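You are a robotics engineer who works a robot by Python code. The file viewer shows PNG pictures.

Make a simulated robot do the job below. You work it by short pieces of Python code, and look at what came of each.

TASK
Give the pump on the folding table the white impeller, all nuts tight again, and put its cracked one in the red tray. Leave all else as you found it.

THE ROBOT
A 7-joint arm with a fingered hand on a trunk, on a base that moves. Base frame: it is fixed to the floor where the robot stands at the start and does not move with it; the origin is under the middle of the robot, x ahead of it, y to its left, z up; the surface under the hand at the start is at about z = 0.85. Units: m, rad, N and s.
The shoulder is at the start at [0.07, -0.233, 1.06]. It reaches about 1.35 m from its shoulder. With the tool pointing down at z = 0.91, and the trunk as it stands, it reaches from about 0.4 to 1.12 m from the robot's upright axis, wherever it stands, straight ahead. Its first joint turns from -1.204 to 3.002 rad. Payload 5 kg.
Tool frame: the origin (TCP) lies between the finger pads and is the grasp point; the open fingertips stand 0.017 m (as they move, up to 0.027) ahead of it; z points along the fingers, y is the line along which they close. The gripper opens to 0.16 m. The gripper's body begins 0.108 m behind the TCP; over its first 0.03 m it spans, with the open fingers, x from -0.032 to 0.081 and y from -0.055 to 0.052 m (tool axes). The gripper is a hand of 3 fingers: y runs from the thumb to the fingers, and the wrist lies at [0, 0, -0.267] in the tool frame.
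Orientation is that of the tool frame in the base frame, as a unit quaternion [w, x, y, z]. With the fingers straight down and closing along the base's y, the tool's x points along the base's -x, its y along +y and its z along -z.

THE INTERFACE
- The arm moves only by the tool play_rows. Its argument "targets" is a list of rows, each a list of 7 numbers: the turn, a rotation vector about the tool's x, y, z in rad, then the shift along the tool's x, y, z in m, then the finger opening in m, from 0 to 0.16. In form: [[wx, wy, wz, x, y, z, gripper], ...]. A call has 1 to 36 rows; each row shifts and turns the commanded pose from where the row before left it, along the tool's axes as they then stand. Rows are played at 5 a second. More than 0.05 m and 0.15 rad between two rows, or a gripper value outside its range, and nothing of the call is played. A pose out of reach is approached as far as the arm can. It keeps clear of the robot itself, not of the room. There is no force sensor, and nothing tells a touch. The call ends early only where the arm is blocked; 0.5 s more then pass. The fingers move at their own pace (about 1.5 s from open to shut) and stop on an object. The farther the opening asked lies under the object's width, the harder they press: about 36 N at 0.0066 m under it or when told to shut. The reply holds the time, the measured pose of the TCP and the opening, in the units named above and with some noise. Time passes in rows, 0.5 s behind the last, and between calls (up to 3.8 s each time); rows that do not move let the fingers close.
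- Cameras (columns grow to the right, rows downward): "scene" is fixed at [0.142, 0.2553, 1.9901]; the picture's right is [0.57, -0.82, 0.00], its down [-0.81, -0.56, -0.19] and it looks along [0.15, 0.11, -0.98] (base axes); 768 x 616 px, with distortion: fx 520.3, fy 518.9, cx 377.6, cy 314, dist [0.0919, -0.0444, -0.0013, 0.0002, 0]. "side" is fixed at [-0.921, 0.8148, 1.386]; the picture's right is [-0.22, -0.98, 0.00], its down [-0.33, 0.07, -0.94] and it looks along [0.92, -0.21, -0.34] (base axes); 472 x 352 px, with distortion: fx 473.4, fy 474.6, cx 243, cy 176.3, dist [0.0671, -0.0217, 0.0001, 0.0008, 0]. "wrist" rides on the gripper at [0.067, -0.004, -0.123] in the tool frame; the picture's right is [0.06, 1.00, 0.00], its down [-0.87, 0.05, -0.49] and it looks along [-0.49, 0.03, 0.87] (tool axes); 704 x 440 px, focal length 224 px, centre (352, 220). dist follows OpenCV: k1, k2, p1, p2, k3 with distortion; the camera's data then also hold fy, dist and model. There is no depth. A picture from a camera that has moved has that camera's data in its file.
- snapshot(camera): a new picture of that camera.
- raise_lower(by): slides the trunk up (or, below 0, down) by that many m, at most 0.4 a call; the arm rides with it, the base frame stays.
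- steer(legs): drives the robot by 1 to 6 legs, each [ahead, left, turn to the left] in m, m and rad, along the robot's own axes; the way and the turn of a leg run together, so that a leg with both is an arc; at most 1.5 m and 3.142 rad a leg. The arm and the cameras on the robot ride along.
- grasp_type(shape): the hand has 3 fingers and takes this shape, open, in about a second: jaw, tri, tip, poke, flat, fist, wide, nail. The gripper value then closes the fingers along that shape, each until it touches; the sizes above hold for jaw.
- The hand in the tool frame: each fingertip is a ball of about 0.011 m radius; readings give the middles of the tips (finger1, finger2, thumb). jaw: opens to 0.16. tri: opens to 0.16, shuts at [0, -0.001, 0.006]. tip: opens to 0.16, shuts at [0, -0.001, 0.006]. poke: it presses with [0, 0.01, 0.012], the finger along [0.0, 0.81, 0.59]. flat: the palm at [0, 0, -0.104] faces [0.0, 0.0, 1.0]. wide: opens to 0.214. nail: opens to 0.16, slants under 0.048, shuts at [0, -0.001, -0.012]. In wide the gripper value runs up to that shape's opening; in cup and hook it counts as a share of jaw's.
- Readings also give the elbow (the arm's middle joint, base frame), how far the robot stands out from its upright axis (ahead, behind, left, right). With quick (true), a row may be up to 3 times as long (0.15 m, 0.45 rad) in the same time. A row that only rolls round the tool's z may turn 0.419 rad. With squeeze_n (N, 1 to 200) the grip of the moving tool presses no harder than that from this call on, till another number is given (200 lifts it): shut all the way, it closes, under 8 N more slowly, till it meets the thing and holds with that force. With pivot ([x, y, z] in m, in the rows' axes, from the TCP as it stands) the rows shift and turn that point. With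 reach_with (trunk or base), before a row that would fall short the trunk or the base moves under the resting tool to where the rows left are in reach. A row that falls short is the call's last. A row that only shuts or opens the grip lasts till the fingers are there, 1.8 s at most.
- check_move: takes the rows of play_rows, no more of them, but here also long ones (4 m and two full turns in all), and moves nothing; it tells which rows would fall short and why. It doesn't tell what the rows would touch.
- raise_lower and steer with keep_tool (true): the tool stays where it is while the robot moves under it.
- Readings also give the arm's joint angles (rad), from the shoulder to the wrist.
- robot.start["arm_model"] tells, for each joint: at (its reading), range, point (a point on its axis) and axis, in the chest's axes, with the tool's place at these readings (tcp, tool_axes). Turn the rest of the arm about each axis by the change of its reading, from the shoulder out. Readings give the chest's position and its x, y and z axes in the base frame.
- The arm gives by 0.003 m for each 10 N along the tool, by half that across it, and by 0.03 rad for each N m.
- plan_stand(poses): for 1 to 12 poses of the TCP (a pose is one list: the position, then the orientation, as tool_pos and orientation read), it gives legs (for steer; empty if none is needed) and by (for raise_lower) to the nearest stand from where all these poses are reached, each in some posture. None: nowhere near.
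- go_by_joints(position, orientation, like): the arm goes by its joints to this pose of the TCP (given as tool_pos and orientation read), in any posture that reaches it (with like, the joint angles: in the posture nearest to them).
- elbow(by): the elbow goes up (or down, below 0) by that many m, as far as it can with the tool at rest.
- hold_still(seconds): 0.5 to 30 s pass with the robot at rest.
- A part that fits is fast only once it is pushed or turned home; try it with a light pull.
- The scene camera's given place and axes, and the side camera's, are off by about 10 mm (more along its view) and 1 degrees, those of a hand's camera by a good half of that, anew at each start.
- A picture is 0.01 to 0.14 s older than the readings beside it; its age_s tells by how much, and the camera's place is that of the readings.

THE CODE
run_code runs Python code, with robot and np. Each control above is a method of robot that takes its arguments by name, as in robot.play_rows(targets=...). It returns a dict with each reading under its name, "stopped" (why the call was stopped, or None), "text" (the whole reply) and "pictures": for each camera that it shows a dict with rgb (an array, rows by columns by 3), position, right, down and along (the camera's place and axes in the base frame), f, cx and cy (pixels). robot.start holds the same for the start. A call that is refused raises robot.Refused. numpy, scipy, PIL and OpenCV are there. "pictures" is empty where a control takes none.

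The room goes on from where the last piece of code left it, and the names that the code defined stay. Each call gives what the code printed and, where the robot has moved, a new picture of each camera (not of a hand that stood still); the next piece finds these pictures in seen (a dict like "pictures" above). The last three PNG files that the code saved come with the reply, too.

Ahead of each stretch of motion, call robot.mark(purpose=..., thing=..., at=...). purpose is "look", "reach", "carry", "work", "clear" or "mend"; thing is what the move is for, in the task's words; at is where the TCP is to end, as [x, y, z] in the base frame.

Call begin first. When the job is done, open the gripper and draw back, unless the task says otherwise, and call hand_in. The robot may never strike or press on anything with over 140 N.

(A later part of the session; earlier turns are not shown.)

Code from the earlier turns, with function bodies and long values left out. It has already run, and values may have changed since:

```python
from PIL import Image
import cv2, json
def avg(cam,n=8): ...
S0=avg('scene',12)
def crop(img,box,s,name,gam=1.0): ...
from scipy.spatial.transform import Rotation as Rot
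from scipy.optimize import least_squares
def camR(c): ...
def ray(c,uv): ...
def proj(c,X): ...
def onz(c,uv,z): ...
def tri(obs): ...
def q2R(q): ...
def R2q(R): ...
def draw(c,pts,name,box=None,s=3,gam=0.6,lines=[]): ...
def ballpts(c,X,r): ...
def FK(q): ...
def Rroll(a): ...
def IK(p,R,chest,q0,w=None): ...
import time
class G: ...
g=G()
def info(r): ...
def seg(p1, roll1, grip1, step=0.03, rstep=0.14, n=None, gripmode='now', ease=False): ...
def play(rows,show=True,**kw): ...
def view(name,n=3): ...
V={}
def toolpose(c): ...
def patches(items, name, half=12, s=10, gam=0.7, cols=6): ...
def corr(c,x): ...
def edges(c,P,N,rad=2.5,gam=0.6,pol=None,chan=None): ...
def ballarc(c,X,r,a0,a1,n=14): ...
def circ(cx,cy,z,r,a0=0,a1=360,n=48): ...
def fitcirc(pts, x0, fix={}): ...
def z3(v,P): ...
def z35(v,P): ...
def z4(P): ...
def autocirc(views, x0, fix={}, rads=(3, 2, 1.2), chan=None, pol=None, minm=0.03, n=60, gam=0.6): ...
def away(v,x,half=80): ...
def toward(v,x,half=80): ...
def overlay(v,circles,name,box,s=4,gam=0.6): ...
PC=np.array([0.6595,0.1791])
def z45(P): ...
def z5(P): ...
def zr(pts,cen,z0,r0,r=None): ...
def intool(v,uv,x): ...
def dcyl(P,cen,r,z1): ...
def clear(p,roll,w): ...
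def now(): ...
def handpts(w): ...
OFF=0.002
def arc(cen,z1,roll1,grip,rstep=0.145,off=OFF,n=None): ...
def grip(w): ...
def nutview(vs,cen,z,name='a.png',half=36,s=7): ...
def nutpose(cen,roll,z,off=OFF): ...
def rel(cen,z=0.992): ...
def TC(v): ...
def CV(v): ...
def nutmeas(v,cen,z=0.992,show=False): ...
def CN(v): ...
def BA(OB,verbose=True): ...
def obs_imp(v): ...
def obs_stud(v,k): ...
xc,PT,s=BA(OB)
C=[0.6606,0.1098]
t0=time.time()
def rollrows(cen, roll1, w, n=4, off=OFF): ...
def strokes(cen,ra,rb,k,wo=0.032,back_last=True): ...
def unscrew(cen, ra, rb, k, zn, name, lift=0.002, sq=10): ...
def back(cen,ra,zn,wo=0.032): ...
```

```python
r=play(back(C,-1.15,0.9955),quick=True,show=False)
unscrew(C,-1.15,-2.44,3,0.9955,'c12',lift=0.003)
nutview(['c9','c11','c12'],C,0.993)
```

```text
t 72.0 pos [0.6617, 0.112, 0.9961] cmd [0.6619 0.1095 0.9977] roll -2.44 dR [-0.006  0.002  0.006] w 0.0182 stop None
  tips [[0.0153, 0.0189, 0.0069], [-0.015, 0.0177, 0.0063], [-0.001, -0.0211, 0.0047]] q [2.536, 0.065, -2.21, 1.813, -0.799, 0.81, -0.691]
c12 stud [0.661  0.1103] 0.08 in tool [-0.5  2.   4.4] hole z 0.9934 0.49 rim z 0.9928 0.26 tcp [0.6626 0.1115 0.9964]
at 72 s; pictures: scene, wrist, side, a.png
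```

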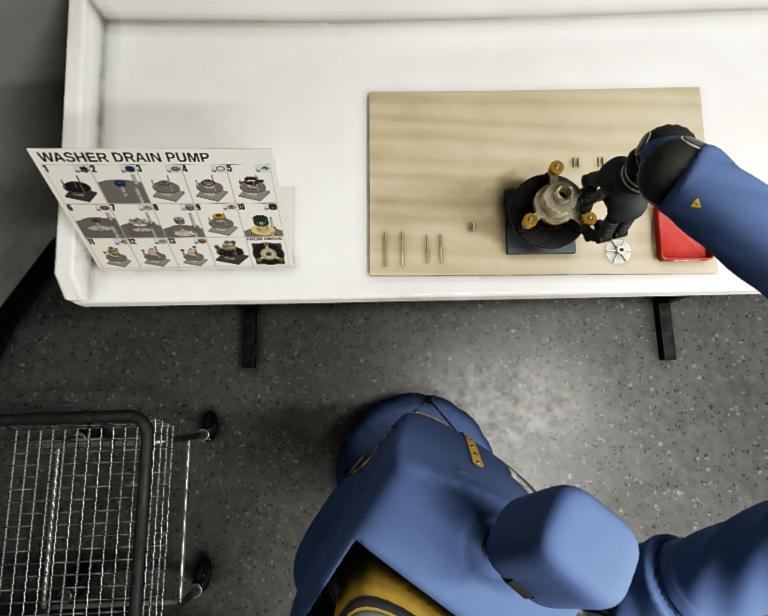

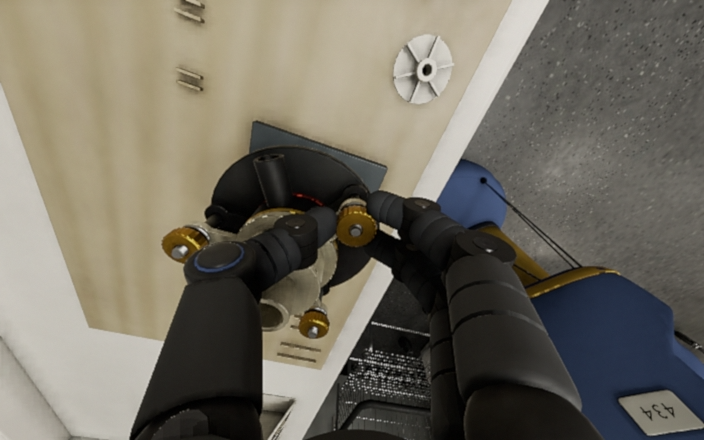

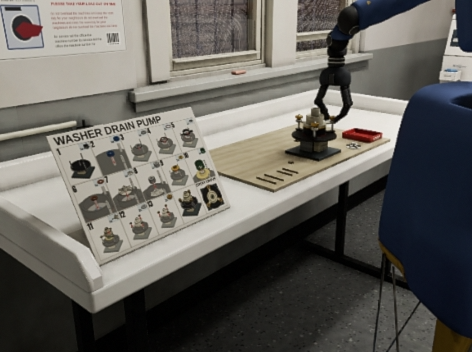

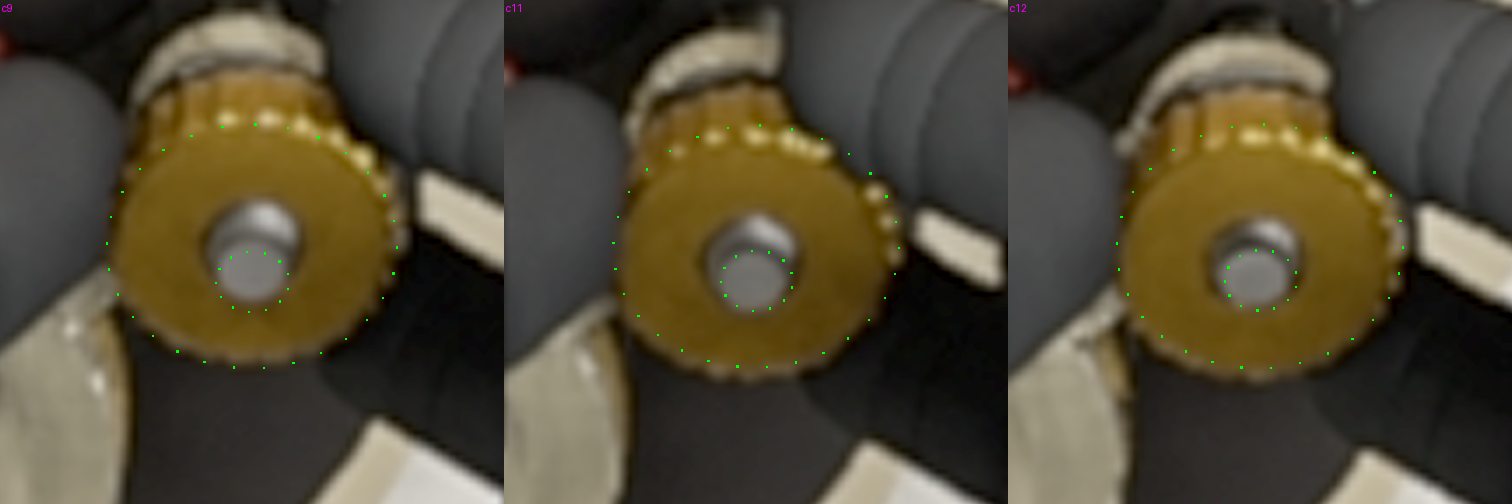

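```python
r=play(back(C,-1.15,0.9965),quick=True,show=False)
unscrew(C,-1.15,-2.44,5,0.9965,'c13',lift=0.004)
nutview(['c12','c13'],C,0.994)
```

```text
t 90.9 pos [0.6611, 0.1119, 1.0007] cmd [0.6619 0.1095 0.9997] roll -2.44 dR [-0.006  0.002  0.007] w 0.0169 stop None
  tips [[0.0154, 0.0177, 0.0056], [-0.0145, 0.0185, 0.0058], [0.0007, -0.0199, 0.0059]] q [2.531, 0.072, -2.197, 1.808, -0.82, 0.813, -0.705]
c13 stud [0.6593 0.1101] 0.1 in tool [-1.2  2.1  8.5] hole z 0.9984 0.08 rim z 0.9971 0.45 tcp [0.6616 0.111  1.0005]
at 91 s; pictures: scene, wrist, side, a.png
```

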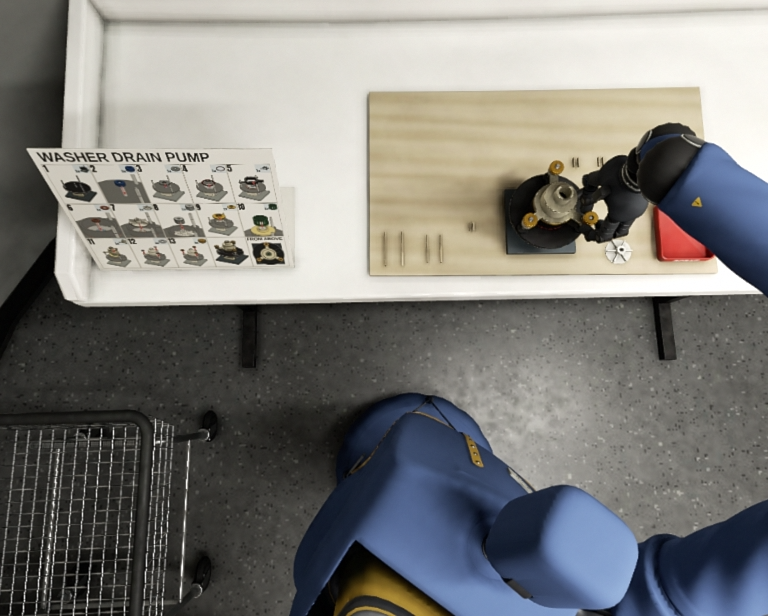

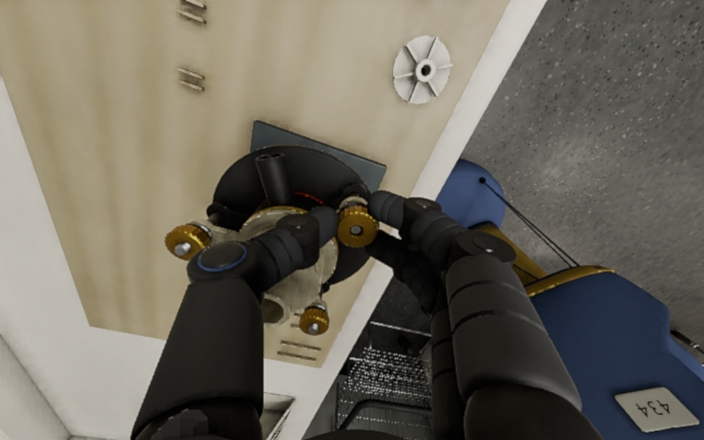

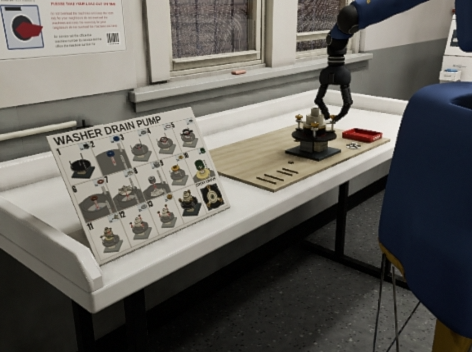

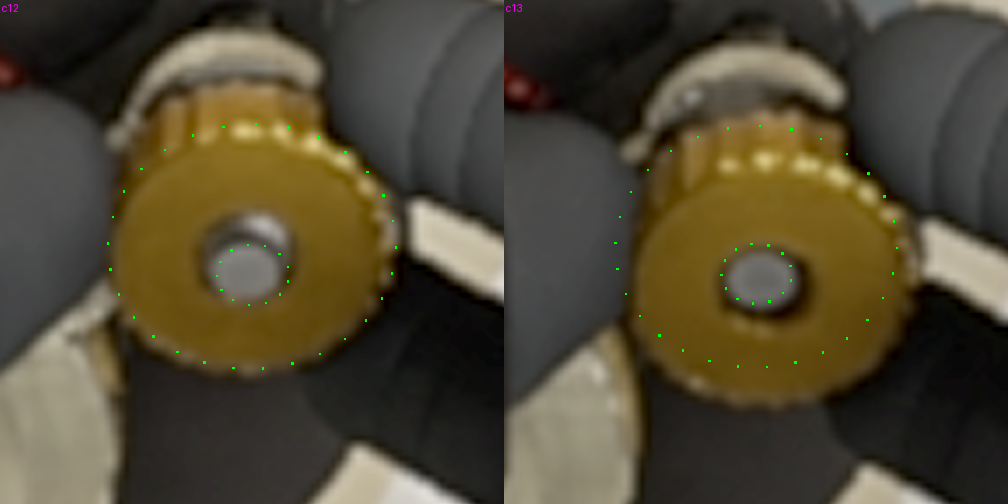

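```python
B=[0.5958,0.2038]; A=[0.7180,0.2190]
P3=np.array([[*A,0.9975],[*B,0.9975],[*C,0.9975],[*PC,1.031],PT['imp'],PT['bnr'],PT['bnl'],PT['bfr']])
U=np.array([(557.7,166),(531,219.2),(590,218.7),(566,192.2),(621.7,249.7),(575.8,253),(507.2,253.3),(699.5,87)])
s=least_squares(lambda x:np.r_[((proj(corr(S0,x),P3)-U)/0.4).ravel(),x[:2]/0.01,x[2]/0.02,x[3:]/0.017],np.zeros(6),x_scale=0.01,loss='soft_l1'); xs=s.x; print(xs,(s.fun[:16]*0.4).round(1))
SC=corr(S0,xs)
ZB=0.861
a=onz(SC,(370,275.5),ZB); b=onz(SC,(717,273.5),ZB); eu=(b-a)[:2]/np.linalg.norm((b-a)[:2]); ev=np.array([-eu[1],eu[0]]); print(eu,ev,np.degrees(np.arctan2(ev[1],ev[0])))
def uv_(X): return np.array([(X[:2]-PC)@eu,(X[:2]-PC)@ev])
def xy(u,v): return PC+eu*u+ev*v
for n,px,z in [('corner',(370,275.5),ZB),('corner',(717,273.5),ZB),('corner',(370,92.5),ZB),('corner',(699.5,87),ZB),('r1',(576,162.2),ZB+.004),('r2',(601,161.8),ZB+.004),('r3',(625.7,161.4),ZB+.004),('small',(472.3,226.8),ZB+.004),('mid a',(427.5,248.7),ZB+.004),('mid b',(441.2,248.7),ZB+.004),('long a',(385,248.8),ZB+.004),('long b',(402.5,248.8),ZB+.004),('imp',(621.7,249.7),0.8776),('tray',(657,260),ZB+.02),('tray',(714,259),ZB+.02),('tray',(709,202),ZB+.02)]:
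    X=onz(SC,px,z); print(n,X,uv_(X))
# top view of the board from a wrist picture
def topview(c,z,u0,u1,v0,v1,res=0.0005,gam=0.7):
    uu,vv=np.meshgrid(np.arange(u0,u1,res),np.arange(v1,v0,-res)); X=PC[None]+uu.reshape(-1,1)*eu+vv.reshape(-1,1)*ev
    P=proj(c,np.c_[X,np.full(len(X),z)]).astype(np.float32)-0.5
    im=cv2.remap(c['rgb'],P[:,0].reshape(uu.shape),P[:,1].reshape(uu.shape),cv2.INTER_CUBIC); return (255*(im/255.)**gam).astype(np.uint8)
Image.fromarray(np.vstack([topview(CV(v),0.865,0.06,0.23,0.12,0.18,0.00015,1.3) for v in ('c3','c13','w2')])).save('a.png')
```

```text
[-0.0073  0.0124  0.002  -0.0198  0.0042  0.0081] [-0.1 -0.1  0.2 -0.2  0.3 -0.6 -0.5  0.9 -0.1  0.2 -0.4  0.4  0.7 -0.   0.1 -0.1]
[ 0.5643 -0.8256] [0.8256 0.5643] 34.35349441870103
corner [0.3503 0.4223 0.861 ] [-0.3752 -0.118 ]
corner [ 0.7734 -0.1966  0.861 ] [ 0.3745 -0.118 ]
corner [0.7108 0.6684 0.861 ] [-0.375   0.3184]
corner [1.1355 0.0484 0.861 ] [0.3765 0.3192]
r1 [0.827  0.1848 0.865 ] [0.0899 0.1415]
r2 [0.8581 0.1392 0.865 ] [0.145  0.1414]
r3 [0.8886 0.0944 0.865 ] [0.1992 0.1413]
small [0.5705 0.2955 0.865 ] [-0.1463 -0.0077]
mid a [0.4722 0.3504 0.865 ] [-0.2471 -0.0579]
mid b [0.4893 0.3252 0.865 ] [-0.2166 -0.0581]
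long a [0.4189 0.4286 0.865 ] [-0.3418 -0.0579]
long b [0.4408 0.3963 0.865 ] [-0.3028 -0.058 ]
imp [0.7002 0.0001 0.8776] [ 0.1708 -0.0674]
tray [ 0.7194 -0.0718  0.881 ] [ 0.241  -0.0921]
tray [ 0.7865 -0.1682  0.881 ] [ 0.3585 -0.0911]
tray [ 0.8931 -0.0977  0.881 ] [0.3604 0.0366]
at 91 s; pictures: a.png
```

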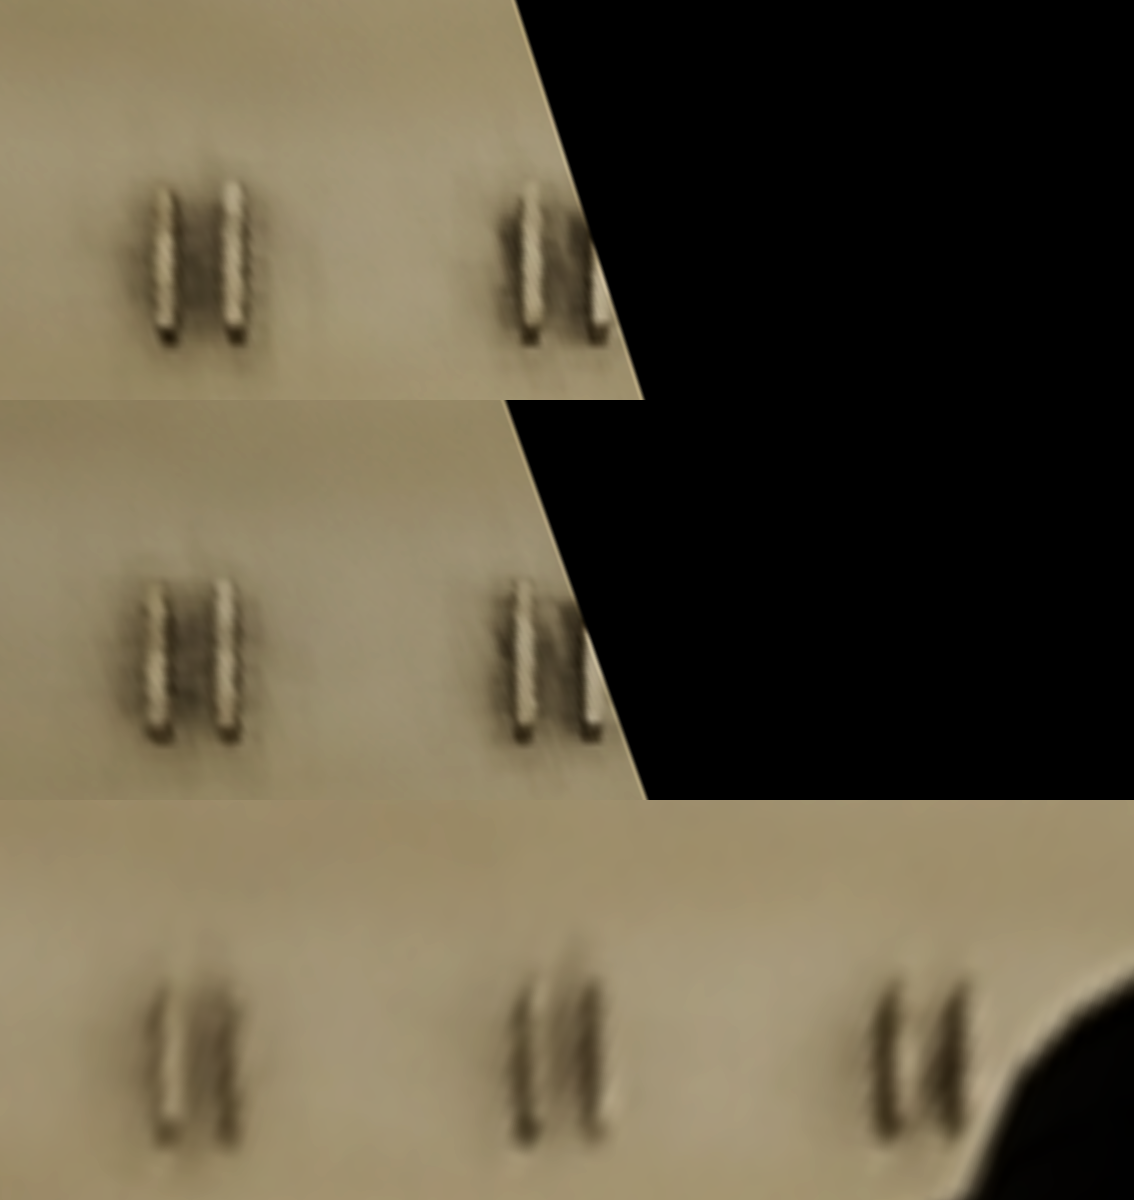

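```python
NP={'C':xy(0.165,0.04),'B':xy(-0.15,0.11),'A':xy(-0.01,0.21)}
robot.mark(purpose='carry',thing='nearest nut of the pump',at=list(nutpose(NP['C'],-2.17,0.879)))
rows=seg(g.p+[0,0,0.026],g.roll,0.0,step=0.007)
r=play(rows); view('c14')
rows=seg(nutpose(xy(0.14,0.02),-2.25,1.02),-2.25,0.0,step=0.03)+seg(nutpose(NP['C'],-2.17,0.95),-2.17,0.0,step=0.03)+seg(nutpose(NP['C'],-2.17,0.888),-2.17,0.0,step=0.02)
r=play(rows); view('c15')
crop(V['c14']['rgb'],(290,150,430,280),6,'a.png',0.6); crop(V['c15']['rgb'],(290,150,430,280),6,'b.png',0.6)
```

```text
t 92.1 pos [0.6615, 0.1112, 1.0267] cmd [0.6619 0.1095 1.0257] roll -2.44 dR [-0.002  0.005  0.001] w 0.0168 stop None
  tips [[0.0151, 0.0185, 0.0068], [-0.0145, 0.0185, 0.0058], [0.0007, -0.0199, 0.0059]] q [2.557, 0.073, -2.19, 1.787, -0.84, 0.855, -0.719]
t 94.8 pos [0.7891, 0.0659, 0.8876] cmd [0.7873 0.0648 0.8872] roll -2.17 dR [ 0.001  0.002 -0.002] w 0.0168 stop None
  tips [[0.0151, 0.0185, 0.0068], [-0.0145, 0.0185, 0.0058], [0.0007, -0.0199, 0.0059]] q [2.267, 0.096, -2.241, 1.614, -0.949, 0.663, -0.675]
at 95 s; pictures: scene, wrist, side, a.png, b.png
```

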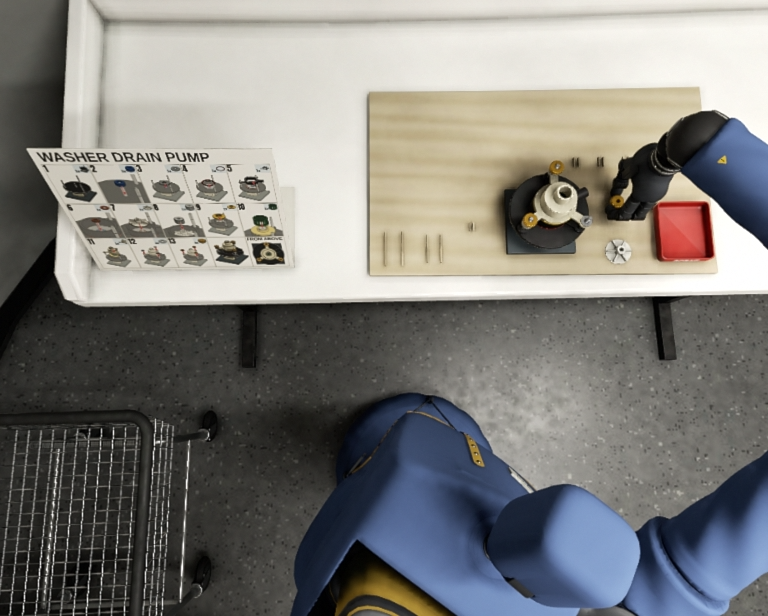

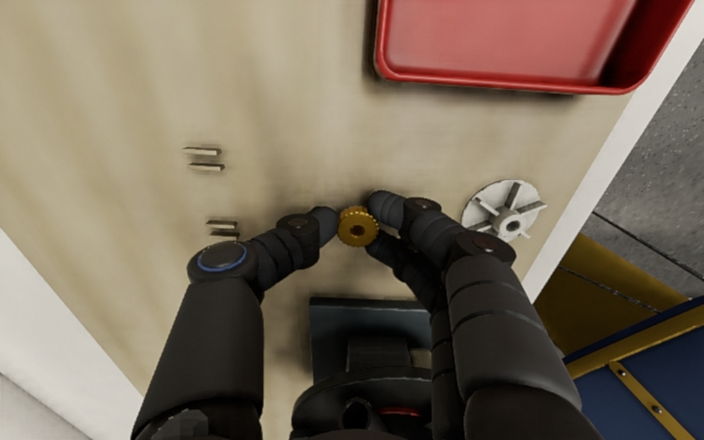

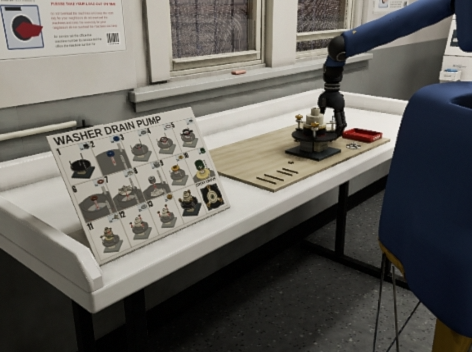

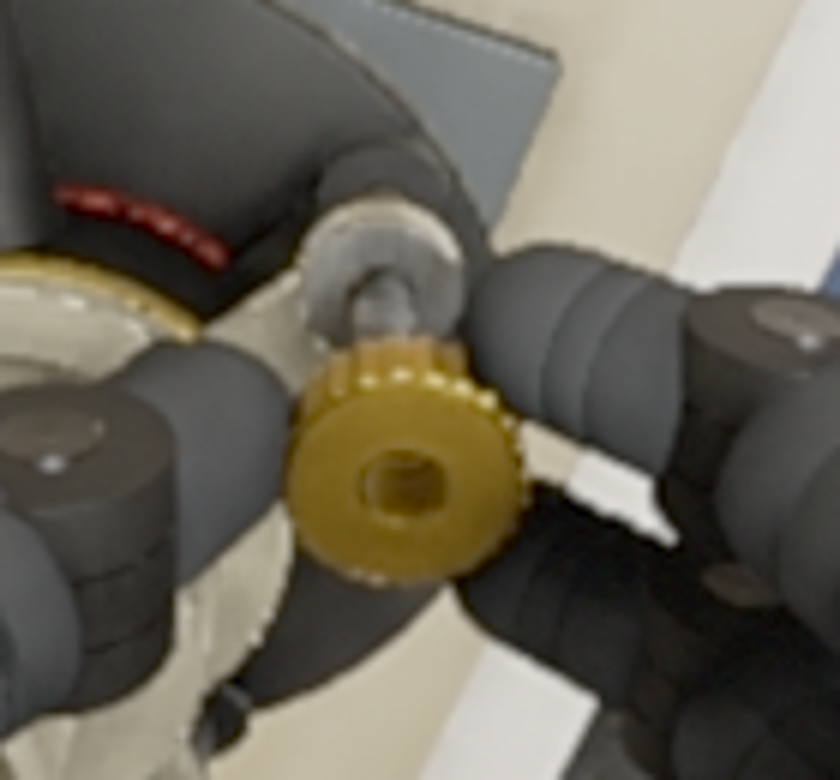

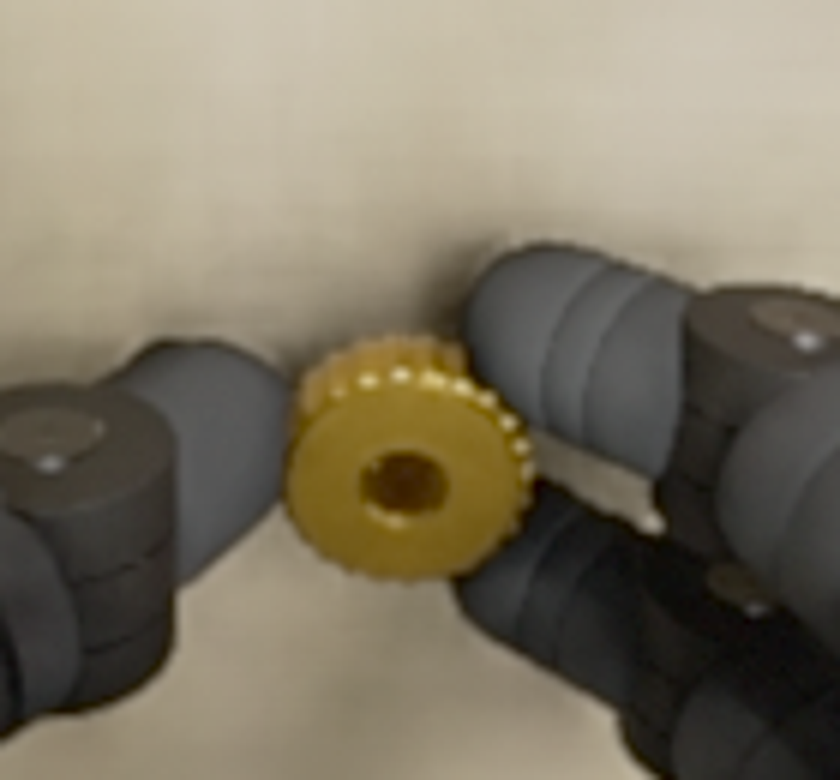

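```python
crop(V['c15']['rgb'],(170,135,260,250),8,'a.png',1.0); crop(V['c15']['rgb'],(450,170,560,255),9,'b.png',1.0)
x=autocirc([away(v,PT['imp'],70) for v in ('w0','w1','w2','w3','c0','c3')],[*PT['imp'][:2],0.864,0.028],chan=[0,0,1],pol=-1,n=90); print('imp disc',x)
x=autocirc([(v,0,360) for v in ('w0','w1','w2','w3','c0','c3','c15')],[*PT['imp'],0.004],pol=1,n=30); print('imp hole',x)
Image.fromarray(np.hstack([topview(CV(v),0.865,0.13,0.22,0.12,0.165,0.00015,1.3) for v in ('c15','c0')])).save('c.png')
```

```text
imp disc (array([0.6998, 0.0002, 0.8643, 0.0272]), np.float64(0.45), 181)
imp hole (array([ 0.7002, -0.0002,  0.8769,  0.0038]), np.float64(0.44), 199)
at 95 s; pictures: a.png, b.png, c.png
```

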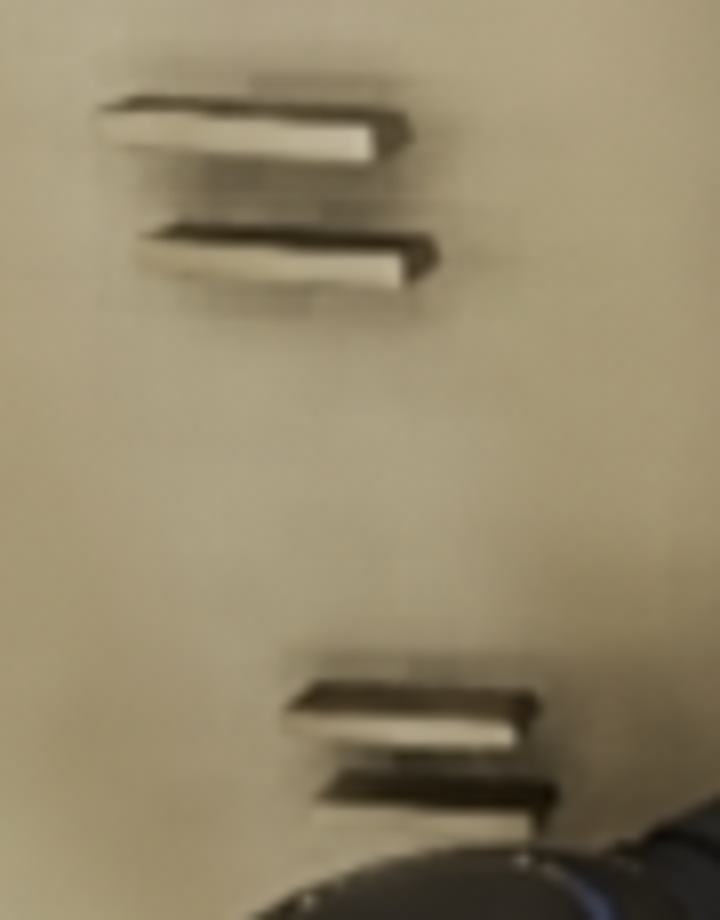

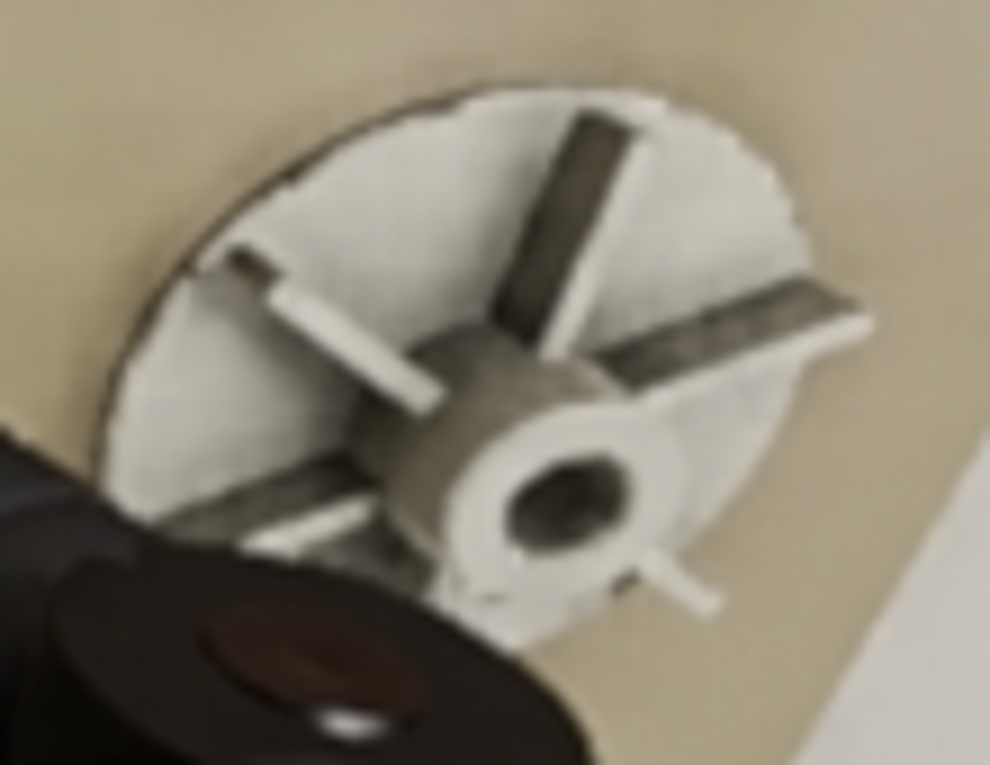

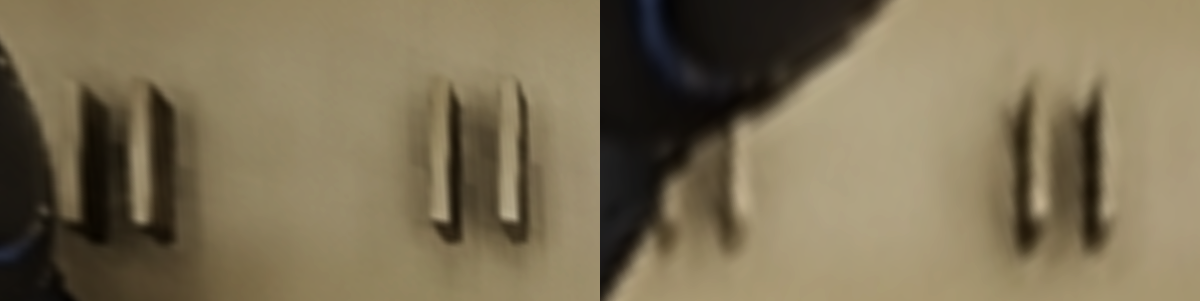

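```python
ZB=0.8605
OBST={'dome':(PC,0.032,1.002),'spout':(PC,0.0157,1.031),'flange':(PC,0.041,0.974),'disc':(PC,0.081,0.935),'A':(A,0.014,0.998),'B':(B,0.014,0.998),'C':(C,0.012,0.998)}
def body():
    S=[[0,y,z,0.035] for y in (-0.025,0,0.025) for z in (-0.13,-0.16)]+[[0.07,0,-0.125,0.022]]
    for sy in (1,-1):
        for s in (0,0.33,0.66,1): S.append([0,sy*(0.062-0.03*s),-0.05-0.06*s,0.02])
    return np.array(S)
def pathcheck(p,roll,rows,skip=(),w0=None):
    R=Rroll(roll); p=p.copy(); worst=(1,None,None); w0=w0 if w0 is not None else rows[0][6]
    for i,row in enumerate(rows):
        for s in (0.33,0.66,1):
            ps=p+R@np.array(row[3:6])*s+g.b; Rs=R@Rot.from_rotvec(np.array(row[:3])*s).as_matrix()
            S=np.vstack([handpts(max(row[6],0.018)),body()]); P=ps+S[:,:3]@Rs.T
            for k,(cen,rr,z) in OBST.items():
                if k in skip: continue
                d=(dcyl(P,cen,rr,z)-S[:,3]).min()
                if d<worst[0]: worst=(round(d,4),k,i)
        p=p+R@np.array(row[3:6]); R=R@Rot.from_rotvec(row[:3]).as_matrix()
    return worst
def spline(pts,w,step=0.035,rstep=0.145,endstep=None):
    # pts: list of (pos, roll) waypoints; rounded corners; rows evenly timed
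    P=np.array([np.r_[g.p,g.roll]]+[np.r_[p,a] for p,a in pts])
    for _ in range(3):
        Q=[P[0]]
        for i in range(len(P)-1):
            a,b=P[i],P[i+1]; L=max(np.linalg.norm((b-a)[:3]),1e-6); f=min(0.25,0.015/L)
            if i>0: Q.append(a+(b-a)*f)
            if i<len(P)-2: Q.append(b-(b-a)*f)
        Q.append(P[-1]); P=np.array(Q)
    d=np.diff(P,axis=0); cost=np.maximum(np.linalg.norm(d[:,:3],axis=1)/step,np.abs(d[:,3])/rstep); s=np.r_[0,np.cumsum(cost)]
    n=max(1,int(np.ceil(s[-1]))); rows=[]
    for t in np.linspace(0,s[-1],n+1)[1:]:
        x=np.array([np.interp(t,s,P[:,k]) for k in range(4)]); rows+=seg(x[:3],x[3],w,n=1)
    return rows
def go(build,skip=(),minc=0.003,show=True,**kw):
    p,a,w=g.p.copy(),g.roll,g.grip; rows=build(); wc=pathcheck(p,a,rows,skip); print('rows',len(rows),'clearance',wc)
    if wc[0]<minc:
        g.p,g.roll,g.grip=p,a,w; g.R=Rroll(a); raise RuntimeError('too close')
    try: return play(rows,show=show,**kw)
    except robot.Refused:
        g.p,g.roll,g.grip=p,a,w; g.R=Rroll(a); raise
r=play(seg(nutpose(NP['C'],-2.17,0.8785),-2.17,0.0,step=0.005)); view('c16')
robot.mark(purpose='clear',thing='nearest nut of the pump',at=list(g.p+[0,0,0.03]))
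r=play(grip(0.034)); view('c17')
robot.mark(purpose='reach',thing='far nut of the pump',at=list(nutpose(A,0.27,0.9935)))
r=go(lambda: spline([(g.p+[0,0,0.05],-2.1),(np.r_[xy(0.15,0.06),1.0],-1.5),(np.r_[xy(0.06,0.085),1.045],-0.4),(nutpose(A,0.2,1.04),0.2),(nutpose(A,0.27,1.018),0.27)],0.034,rstep=0.25),quick=True); view('a0')
nutmeas('a0',A); nutview(['a0'],A,0.991)
patches([(V[v],(357,228),v) for v in ('c15','c16','c17')],'b.png',half=40,s=5)
```

```text
t 95.3 pos [0.7886, 0.0661, 0.8794] cmd [0.7873 0.0648 0.8777] roll -2.17 dR [ 0.002 -0.001 -0.002] w 0.017 stop None
  tips [[0.0146, 0.0191, 0.0058], [-0.0145, 0.0185, 0.0058], [0.0007, -0.0199, 0.0059]] q [2.258, 0.098, -2.243, 1.618, -0.948, 0.651, -0.672]
t 96.8 pos [0.7877, 0.0649, 0.8792] cmd [0.7873 0.0648 0.8777] roll -2.17 dR [ 0.001  0.002 -0.002] w 0.0358 stop None
  tips [[0.0157, 0.0269, 0.005], [-0.0149, 0.0283, 0.0068], [-0.0006, -0.0256, 0.0027]] q [2.257, 0.096, -2.243, 1.618, -0.948, 0.653, -0.674]
rows 11 clearance (np.float64(0.0103), 'A', 10)
t 99.5 pos [0.716, 0.2153, 1.0175] cmd [0.7175 0.2153 1.0172] roll 0.27 dR [-0.002 -0.002 -0.003] w 0.0345 stop None
  tips [[0.0156, 0.0287, 0.0057], [-0.0153, 0.0269, 0.0061], [-0.0001, -0.029, 0.0049]] q [2.309, -0.052, -1.95, 1.461, -1.25, 0.771, 1.768]
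a0 stud [0.7191 0.2197] 0.16 in tool [-0.9  5.1 25.4] hole z 0.99 0.48 rim z 0.9898 0.16 tcp [0.7168 0.2152 1.0174]
at 100 s; pictures: scene, wrist, side, a.png, b.png
```

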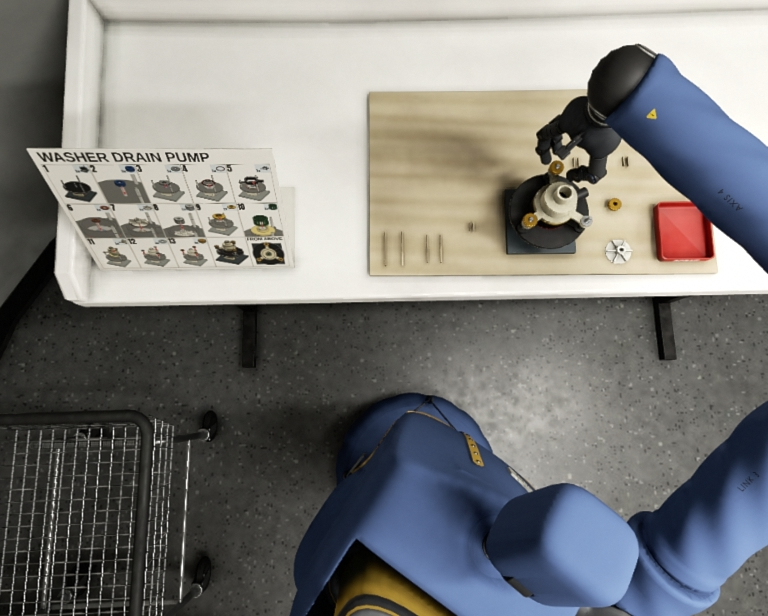

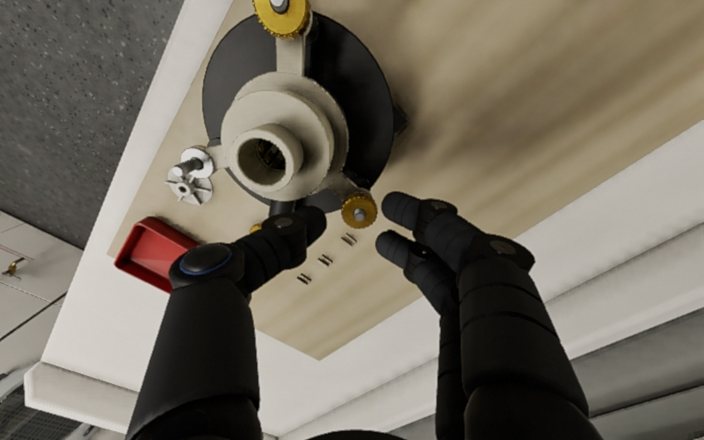

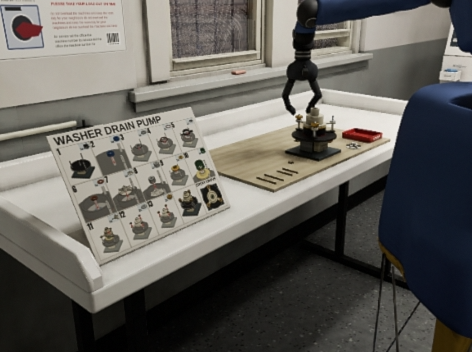

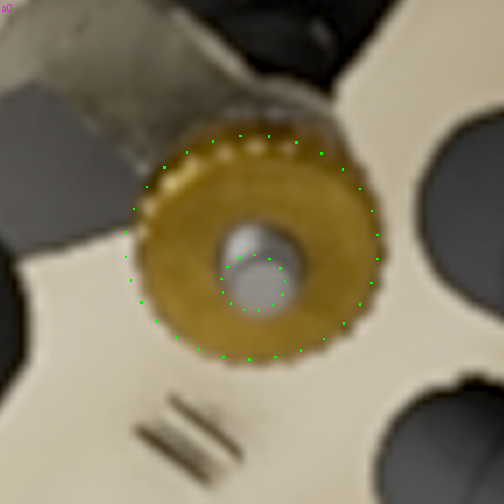

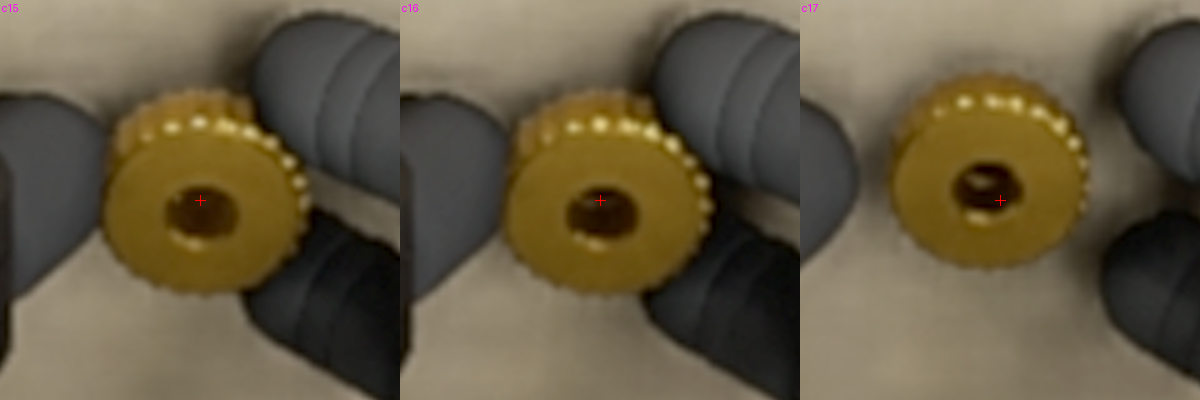

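```python
def nutfree(v,x0,R=None):
    c=CV(v); a=np.degrees(np.arctan2(x0[1]-c['position'][1],x0[0]-c['position'][0])); p,Rt=TC(v)
    x,e,n=autocirc([(c,a-100,a+100)],[*x0,0.0135],fix={3:R or 0.0135},chan=[1,0,-1],pol=-1,rads=(5,3,2,1.2),n=90)
    print(v,'nut top',x,e,n,'in tool',(Rt.T@(x[:3]-p)*1000).round(1)); return x
for v,z in (('c0',0.99),('c4',0.99),('c7',0.99),('c8',0.991)): nutfree(v,[*C,z])
nutfree('a0',[*A,0.99])
for v in ('c14','c15','c16','c17'):
    p,R=TC(v); nutfree(v,p+R@[0,0.002,0.003 if v!='c17' else 0.007])
S6=avg('scene',6); SC6=corr(S6,xs)
crop(V['a0']['rgb'],(160,135,230,205),12,'a.png',0.8)
crop(V['c14']['rgb'],(330,175,380,215),16,'b.png',0.8)
crop(V['a0']['rgb'],(215,60,355,200),7,'c.png',0.4)
```

```text
c0 nut top [0.6591 0.1029 1.0001 0.0135] 0.42 43 in tool [ 9.2 -0.8 -5.4]
c4 nut top [0.6581 0.1027 1.0009 0.0135] 0.33 43 in tool [ 6.9  1.3 -4.9]
c7 nut top [0.6577 0.1036 1.0003 0.0135] 0.33 44 in tool [ 7.1  1.4 -7.4]
c8 nut top [0.6566 0.1015 1.0037 0.0135] 0.38 42 in tool [  9.2   1.7 -10.9]
a0 nut top [0.722  0.2193 0.9851 0.0135] 0.17 50 in tool [-3.9  5.4 32.3]
c14 nut top [0.6635 0.1056 1.0313 0.0135] 0.37 39 in tool [ 4.3  3.3 -4.1]
c15 nut top [0.7886 0.0599 0.8909 0.0135] 0.33 46 in tool [ 3.8  3.3 -3.8]
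c16 nut top [0.7869 0.0617 0.8824 0.0135] 0.34 47 in tool [ 2.7  3.5 -2.4]
c17 nut top [0.786  0.0654 0.8706 0.0135] 0.18 50 in tool [-1.4  1.4  9.2]
at 100 s; pictures: a.png, b.png, c.png
```

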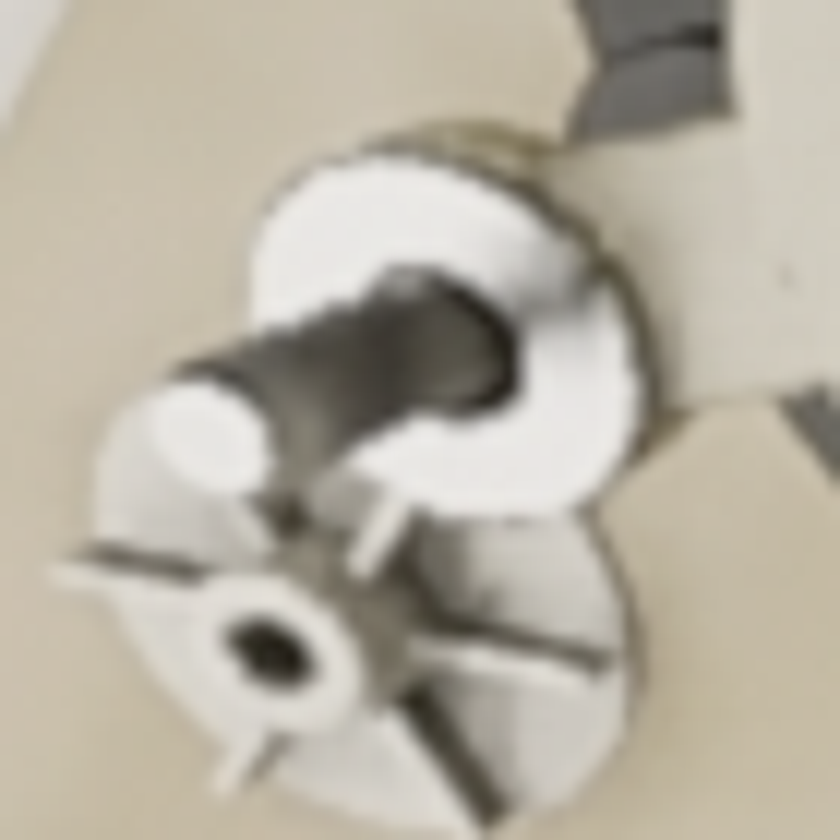

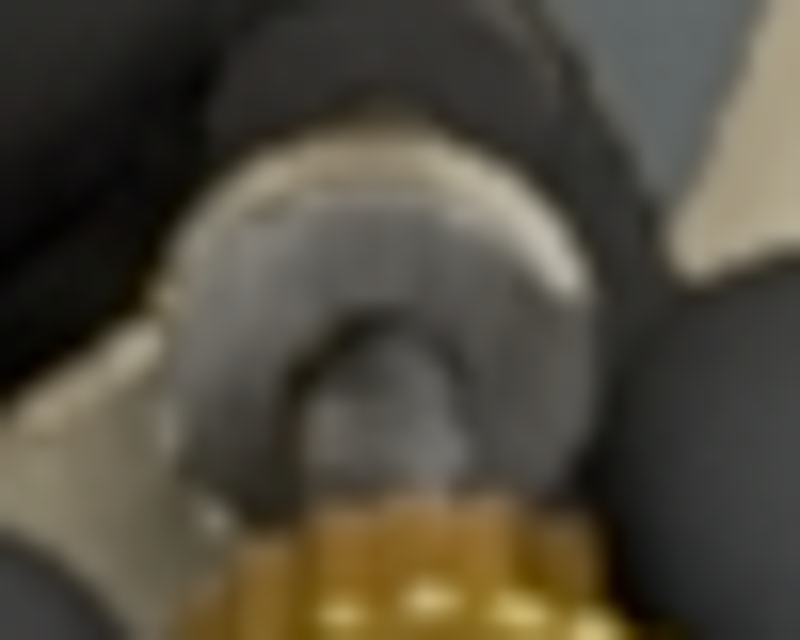

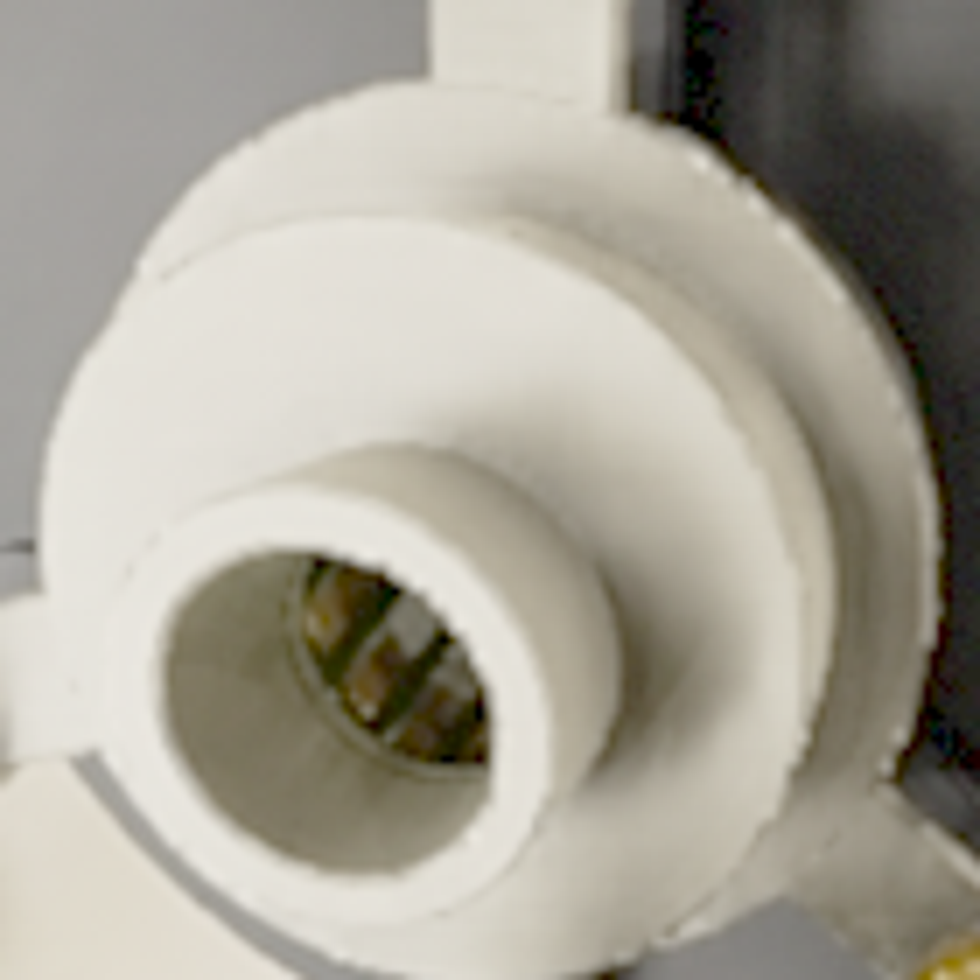

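```python
def zc(box,s,P): return [(box[0]+a/s,box[1]+b/s) for a,b in P]
wp=[(CV('a0'),zc((160,135),12,[(253,290),(290,185),(390,157),(500,195),(600,300),(638,400),(600,490),(500,517)])),(CV('c14'),zc((330,175),16,[(172,390),(200,280),(380,203),(520,255),(598,380),(580,470),(190,480)]))]
print('washer',fitcirc(wp,[*C,0.977,0.011]),zr(wp,C,0.977,0.011))
print('stud top',onz(CV('a0'),(160+212/12,135+440/12),0.9975))
def blob(c,uv,chan,rad=9,th=0.5):
    x0,y0=int(uv[0]),int(uv[1]); im=(c['rgb'][y0-rad:y0+rad+1,x0-rad:x0+rad+1]/255.)@np.array(chan,float); m=np.clip(im-(im.min()+th*(im.max()-im.min())),0,None)
    yy,xx=np.mgrid[y0-rad:y0+rad+1,x0-rad:x0+rad+1]; return np.array([(m*xx).sum()/m.sum()+0.5,(m*yy).sum()/m.sum()+0.5])
u=blob(S6,(614.5,204),[-1,0,0],rad=3); print(u)
print(tri([(SC6,u),(CV('c17'),(354.4,225.6))]))
patches([(S6,u,'nut')],'a.png',half=12,s=14)
```

```text
washer (array([0.6612, 0.1104, 0.978 , 0.0111]), np.float64(0.23603713629315973)) (array([0.6606, 0.1098, 0.9772, 0.0109]), np.float64(0.7212092270190695))
stud top [0.661  0.1097 0.9975]
[615.3128 203.7306]
(array([0.7864, 0.0641, 0.8725]), [array([-0.1, -0.3]), array([ 0.9, -0.3])])
at 100 s; pictures: a.png
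```

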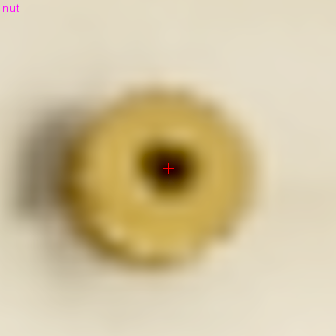

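```python
NP['C']=np.array([0.7864,0.0641]); A=[0.7188,0.2193]; OBST['A']=(A,0.014,0.998); g.b=np.array([-0.0004,0.0005,0.0005])
print([(a,round(1000*clear(nutpose(A,a,0.994)+g.b,a,0.026))) for a in np.arange(-1.2,0.5,0.1).round(1)])
robot.mark(purpose='reach',thing='far nut of the pump',at=list(nutpose(A,0.25,0.994)))
r=go(lambda: seg(nutpose(A,0.25,0.994),0.25,0.034,step=0.009),skip=('A',),minc=0.001); view('a1'); st_,ho,nt=nutmeas('a1',A)
p,R=TC('a1'); e=st_[:2]-(p+R@[0,OFF,0])[:2]; print('centring error',e*1000)
if np.linalg.norm(e)>0.0008: g.b[:2]-=e*0.7
robot.mark(purpose='work',thing='far nut of the pump',at=list(nutpose(A,-1.03,0.995)))
rows=seg(nutpose(A,0.25,0.994),0.25,0.034,n=1) if np.linalg.norm(e)>0.0008 else []
r=play(rows+grip(0.0)+arc(A,0.994,-1.03,0.0,rstep=0.22),squeeze_n=14,quick=True); view('a2'); nutmeas('a2',A)
r=play(back(A,0.25,0.9945),quick=True,show=False)
r=play(strokes(A,0.25,-1.03,3),squeeze_n=10,pivot=[0,OFF,0]); view('a3'); nutmeas('a3',A)
nutview(['a1','a2','a3'],A,0.991)
```

```text
[(np.float64(-1.2), 0), (np.float64(-1.1), 5), (np.float64(-1.0), 6), (np.float64(-0.9), 8), (np.float64(-0.8), 9), (np.float64(-0.7), 11), (np.float64(-0.6), 13), (np.float64(-0.5), 15), (np.float64(-0.4), 18), (np.float64(-0.3), 20), (np.float64(-0.2), 18), (np.float64(-0.1), 16), (np.float64(0.0), 14), (np.float64(0.1), 11), (np.float64(0.2), 7), (np.float64(0.3), 4), (np.float64(0.4), 0)]
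rows 3 clearance (np.float64(0.0047), 'dome', 2)
t 100.6 pos [0.7188, 0.2176, 0.9935] cmd [0.7187 0.2169 0.9935] roll 0.25 dR [-0.004  0.    -0.001] w 0.0345 stop None
  tips [[0.0156, 0.0287, 0.0057], [-0.0153, 0.0269, 0.0061], [-0.0001, -0.029, 0.0049]] q [2.283, -0.052, -1.958, 1.475, -1.222, 0.745, 1.768]
a1 stud [0.7184 0.22  ] 0.1 in tool [1.2 2.4 1.6] hole z 0.9905 0.45 rim z 0.9901 0.19 tcp [0.719  0.2174 0.9936]
centring error [-1.0854  0.7107]
t 103.4 pos [0.7224, 0.2199, 0.995] cmd [0.7202 0.2183 0.9935] roll -1.03 dR [0.    0.    0.003] w 0.0155 stop None
  tips [[0.0153, 0.0168, 0.0044], [-0.0161, 0.0118, 0.0043], [-0.0001, -0.0163, 0.0033]] q [2.417, -0.106, -2.159, 1.515, -0.913, 0.871, 0.632]
a2 stud [0.7195 0.2202] 0.08 in tool [0.9 3.  2.5] hole z 0.989 0.09 rim z 0.9898 0.39 tcp [0.7225 0.2195 0.9945]
t 116.6 pos [0.7193, 0.2188, 0.9959] cmd [0.7179 0.2174 0.994 ] roll 0.25 dR [ 0.002 -0.    -0.003] w 0.0312 stop None
  tips [[0.0147, 0.0259, 0.0066], [-0.0154, 0.0275, 0.0057], [0.0001, -0.0282, 0.0054]] q [2.274, -0.047, -1.941, 1.471, -1.236, 0.735, 1.765]
a3 stud [0.719 0.22 ] 0.12 in tool [0.5 1.2 3.2] hole z 0.9918 0.53 rim z 0.9911 0.2 tcp [0.7192 0.2187 0.9952]
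at 117 s; pictures: scene, wrist, side, a.png
```

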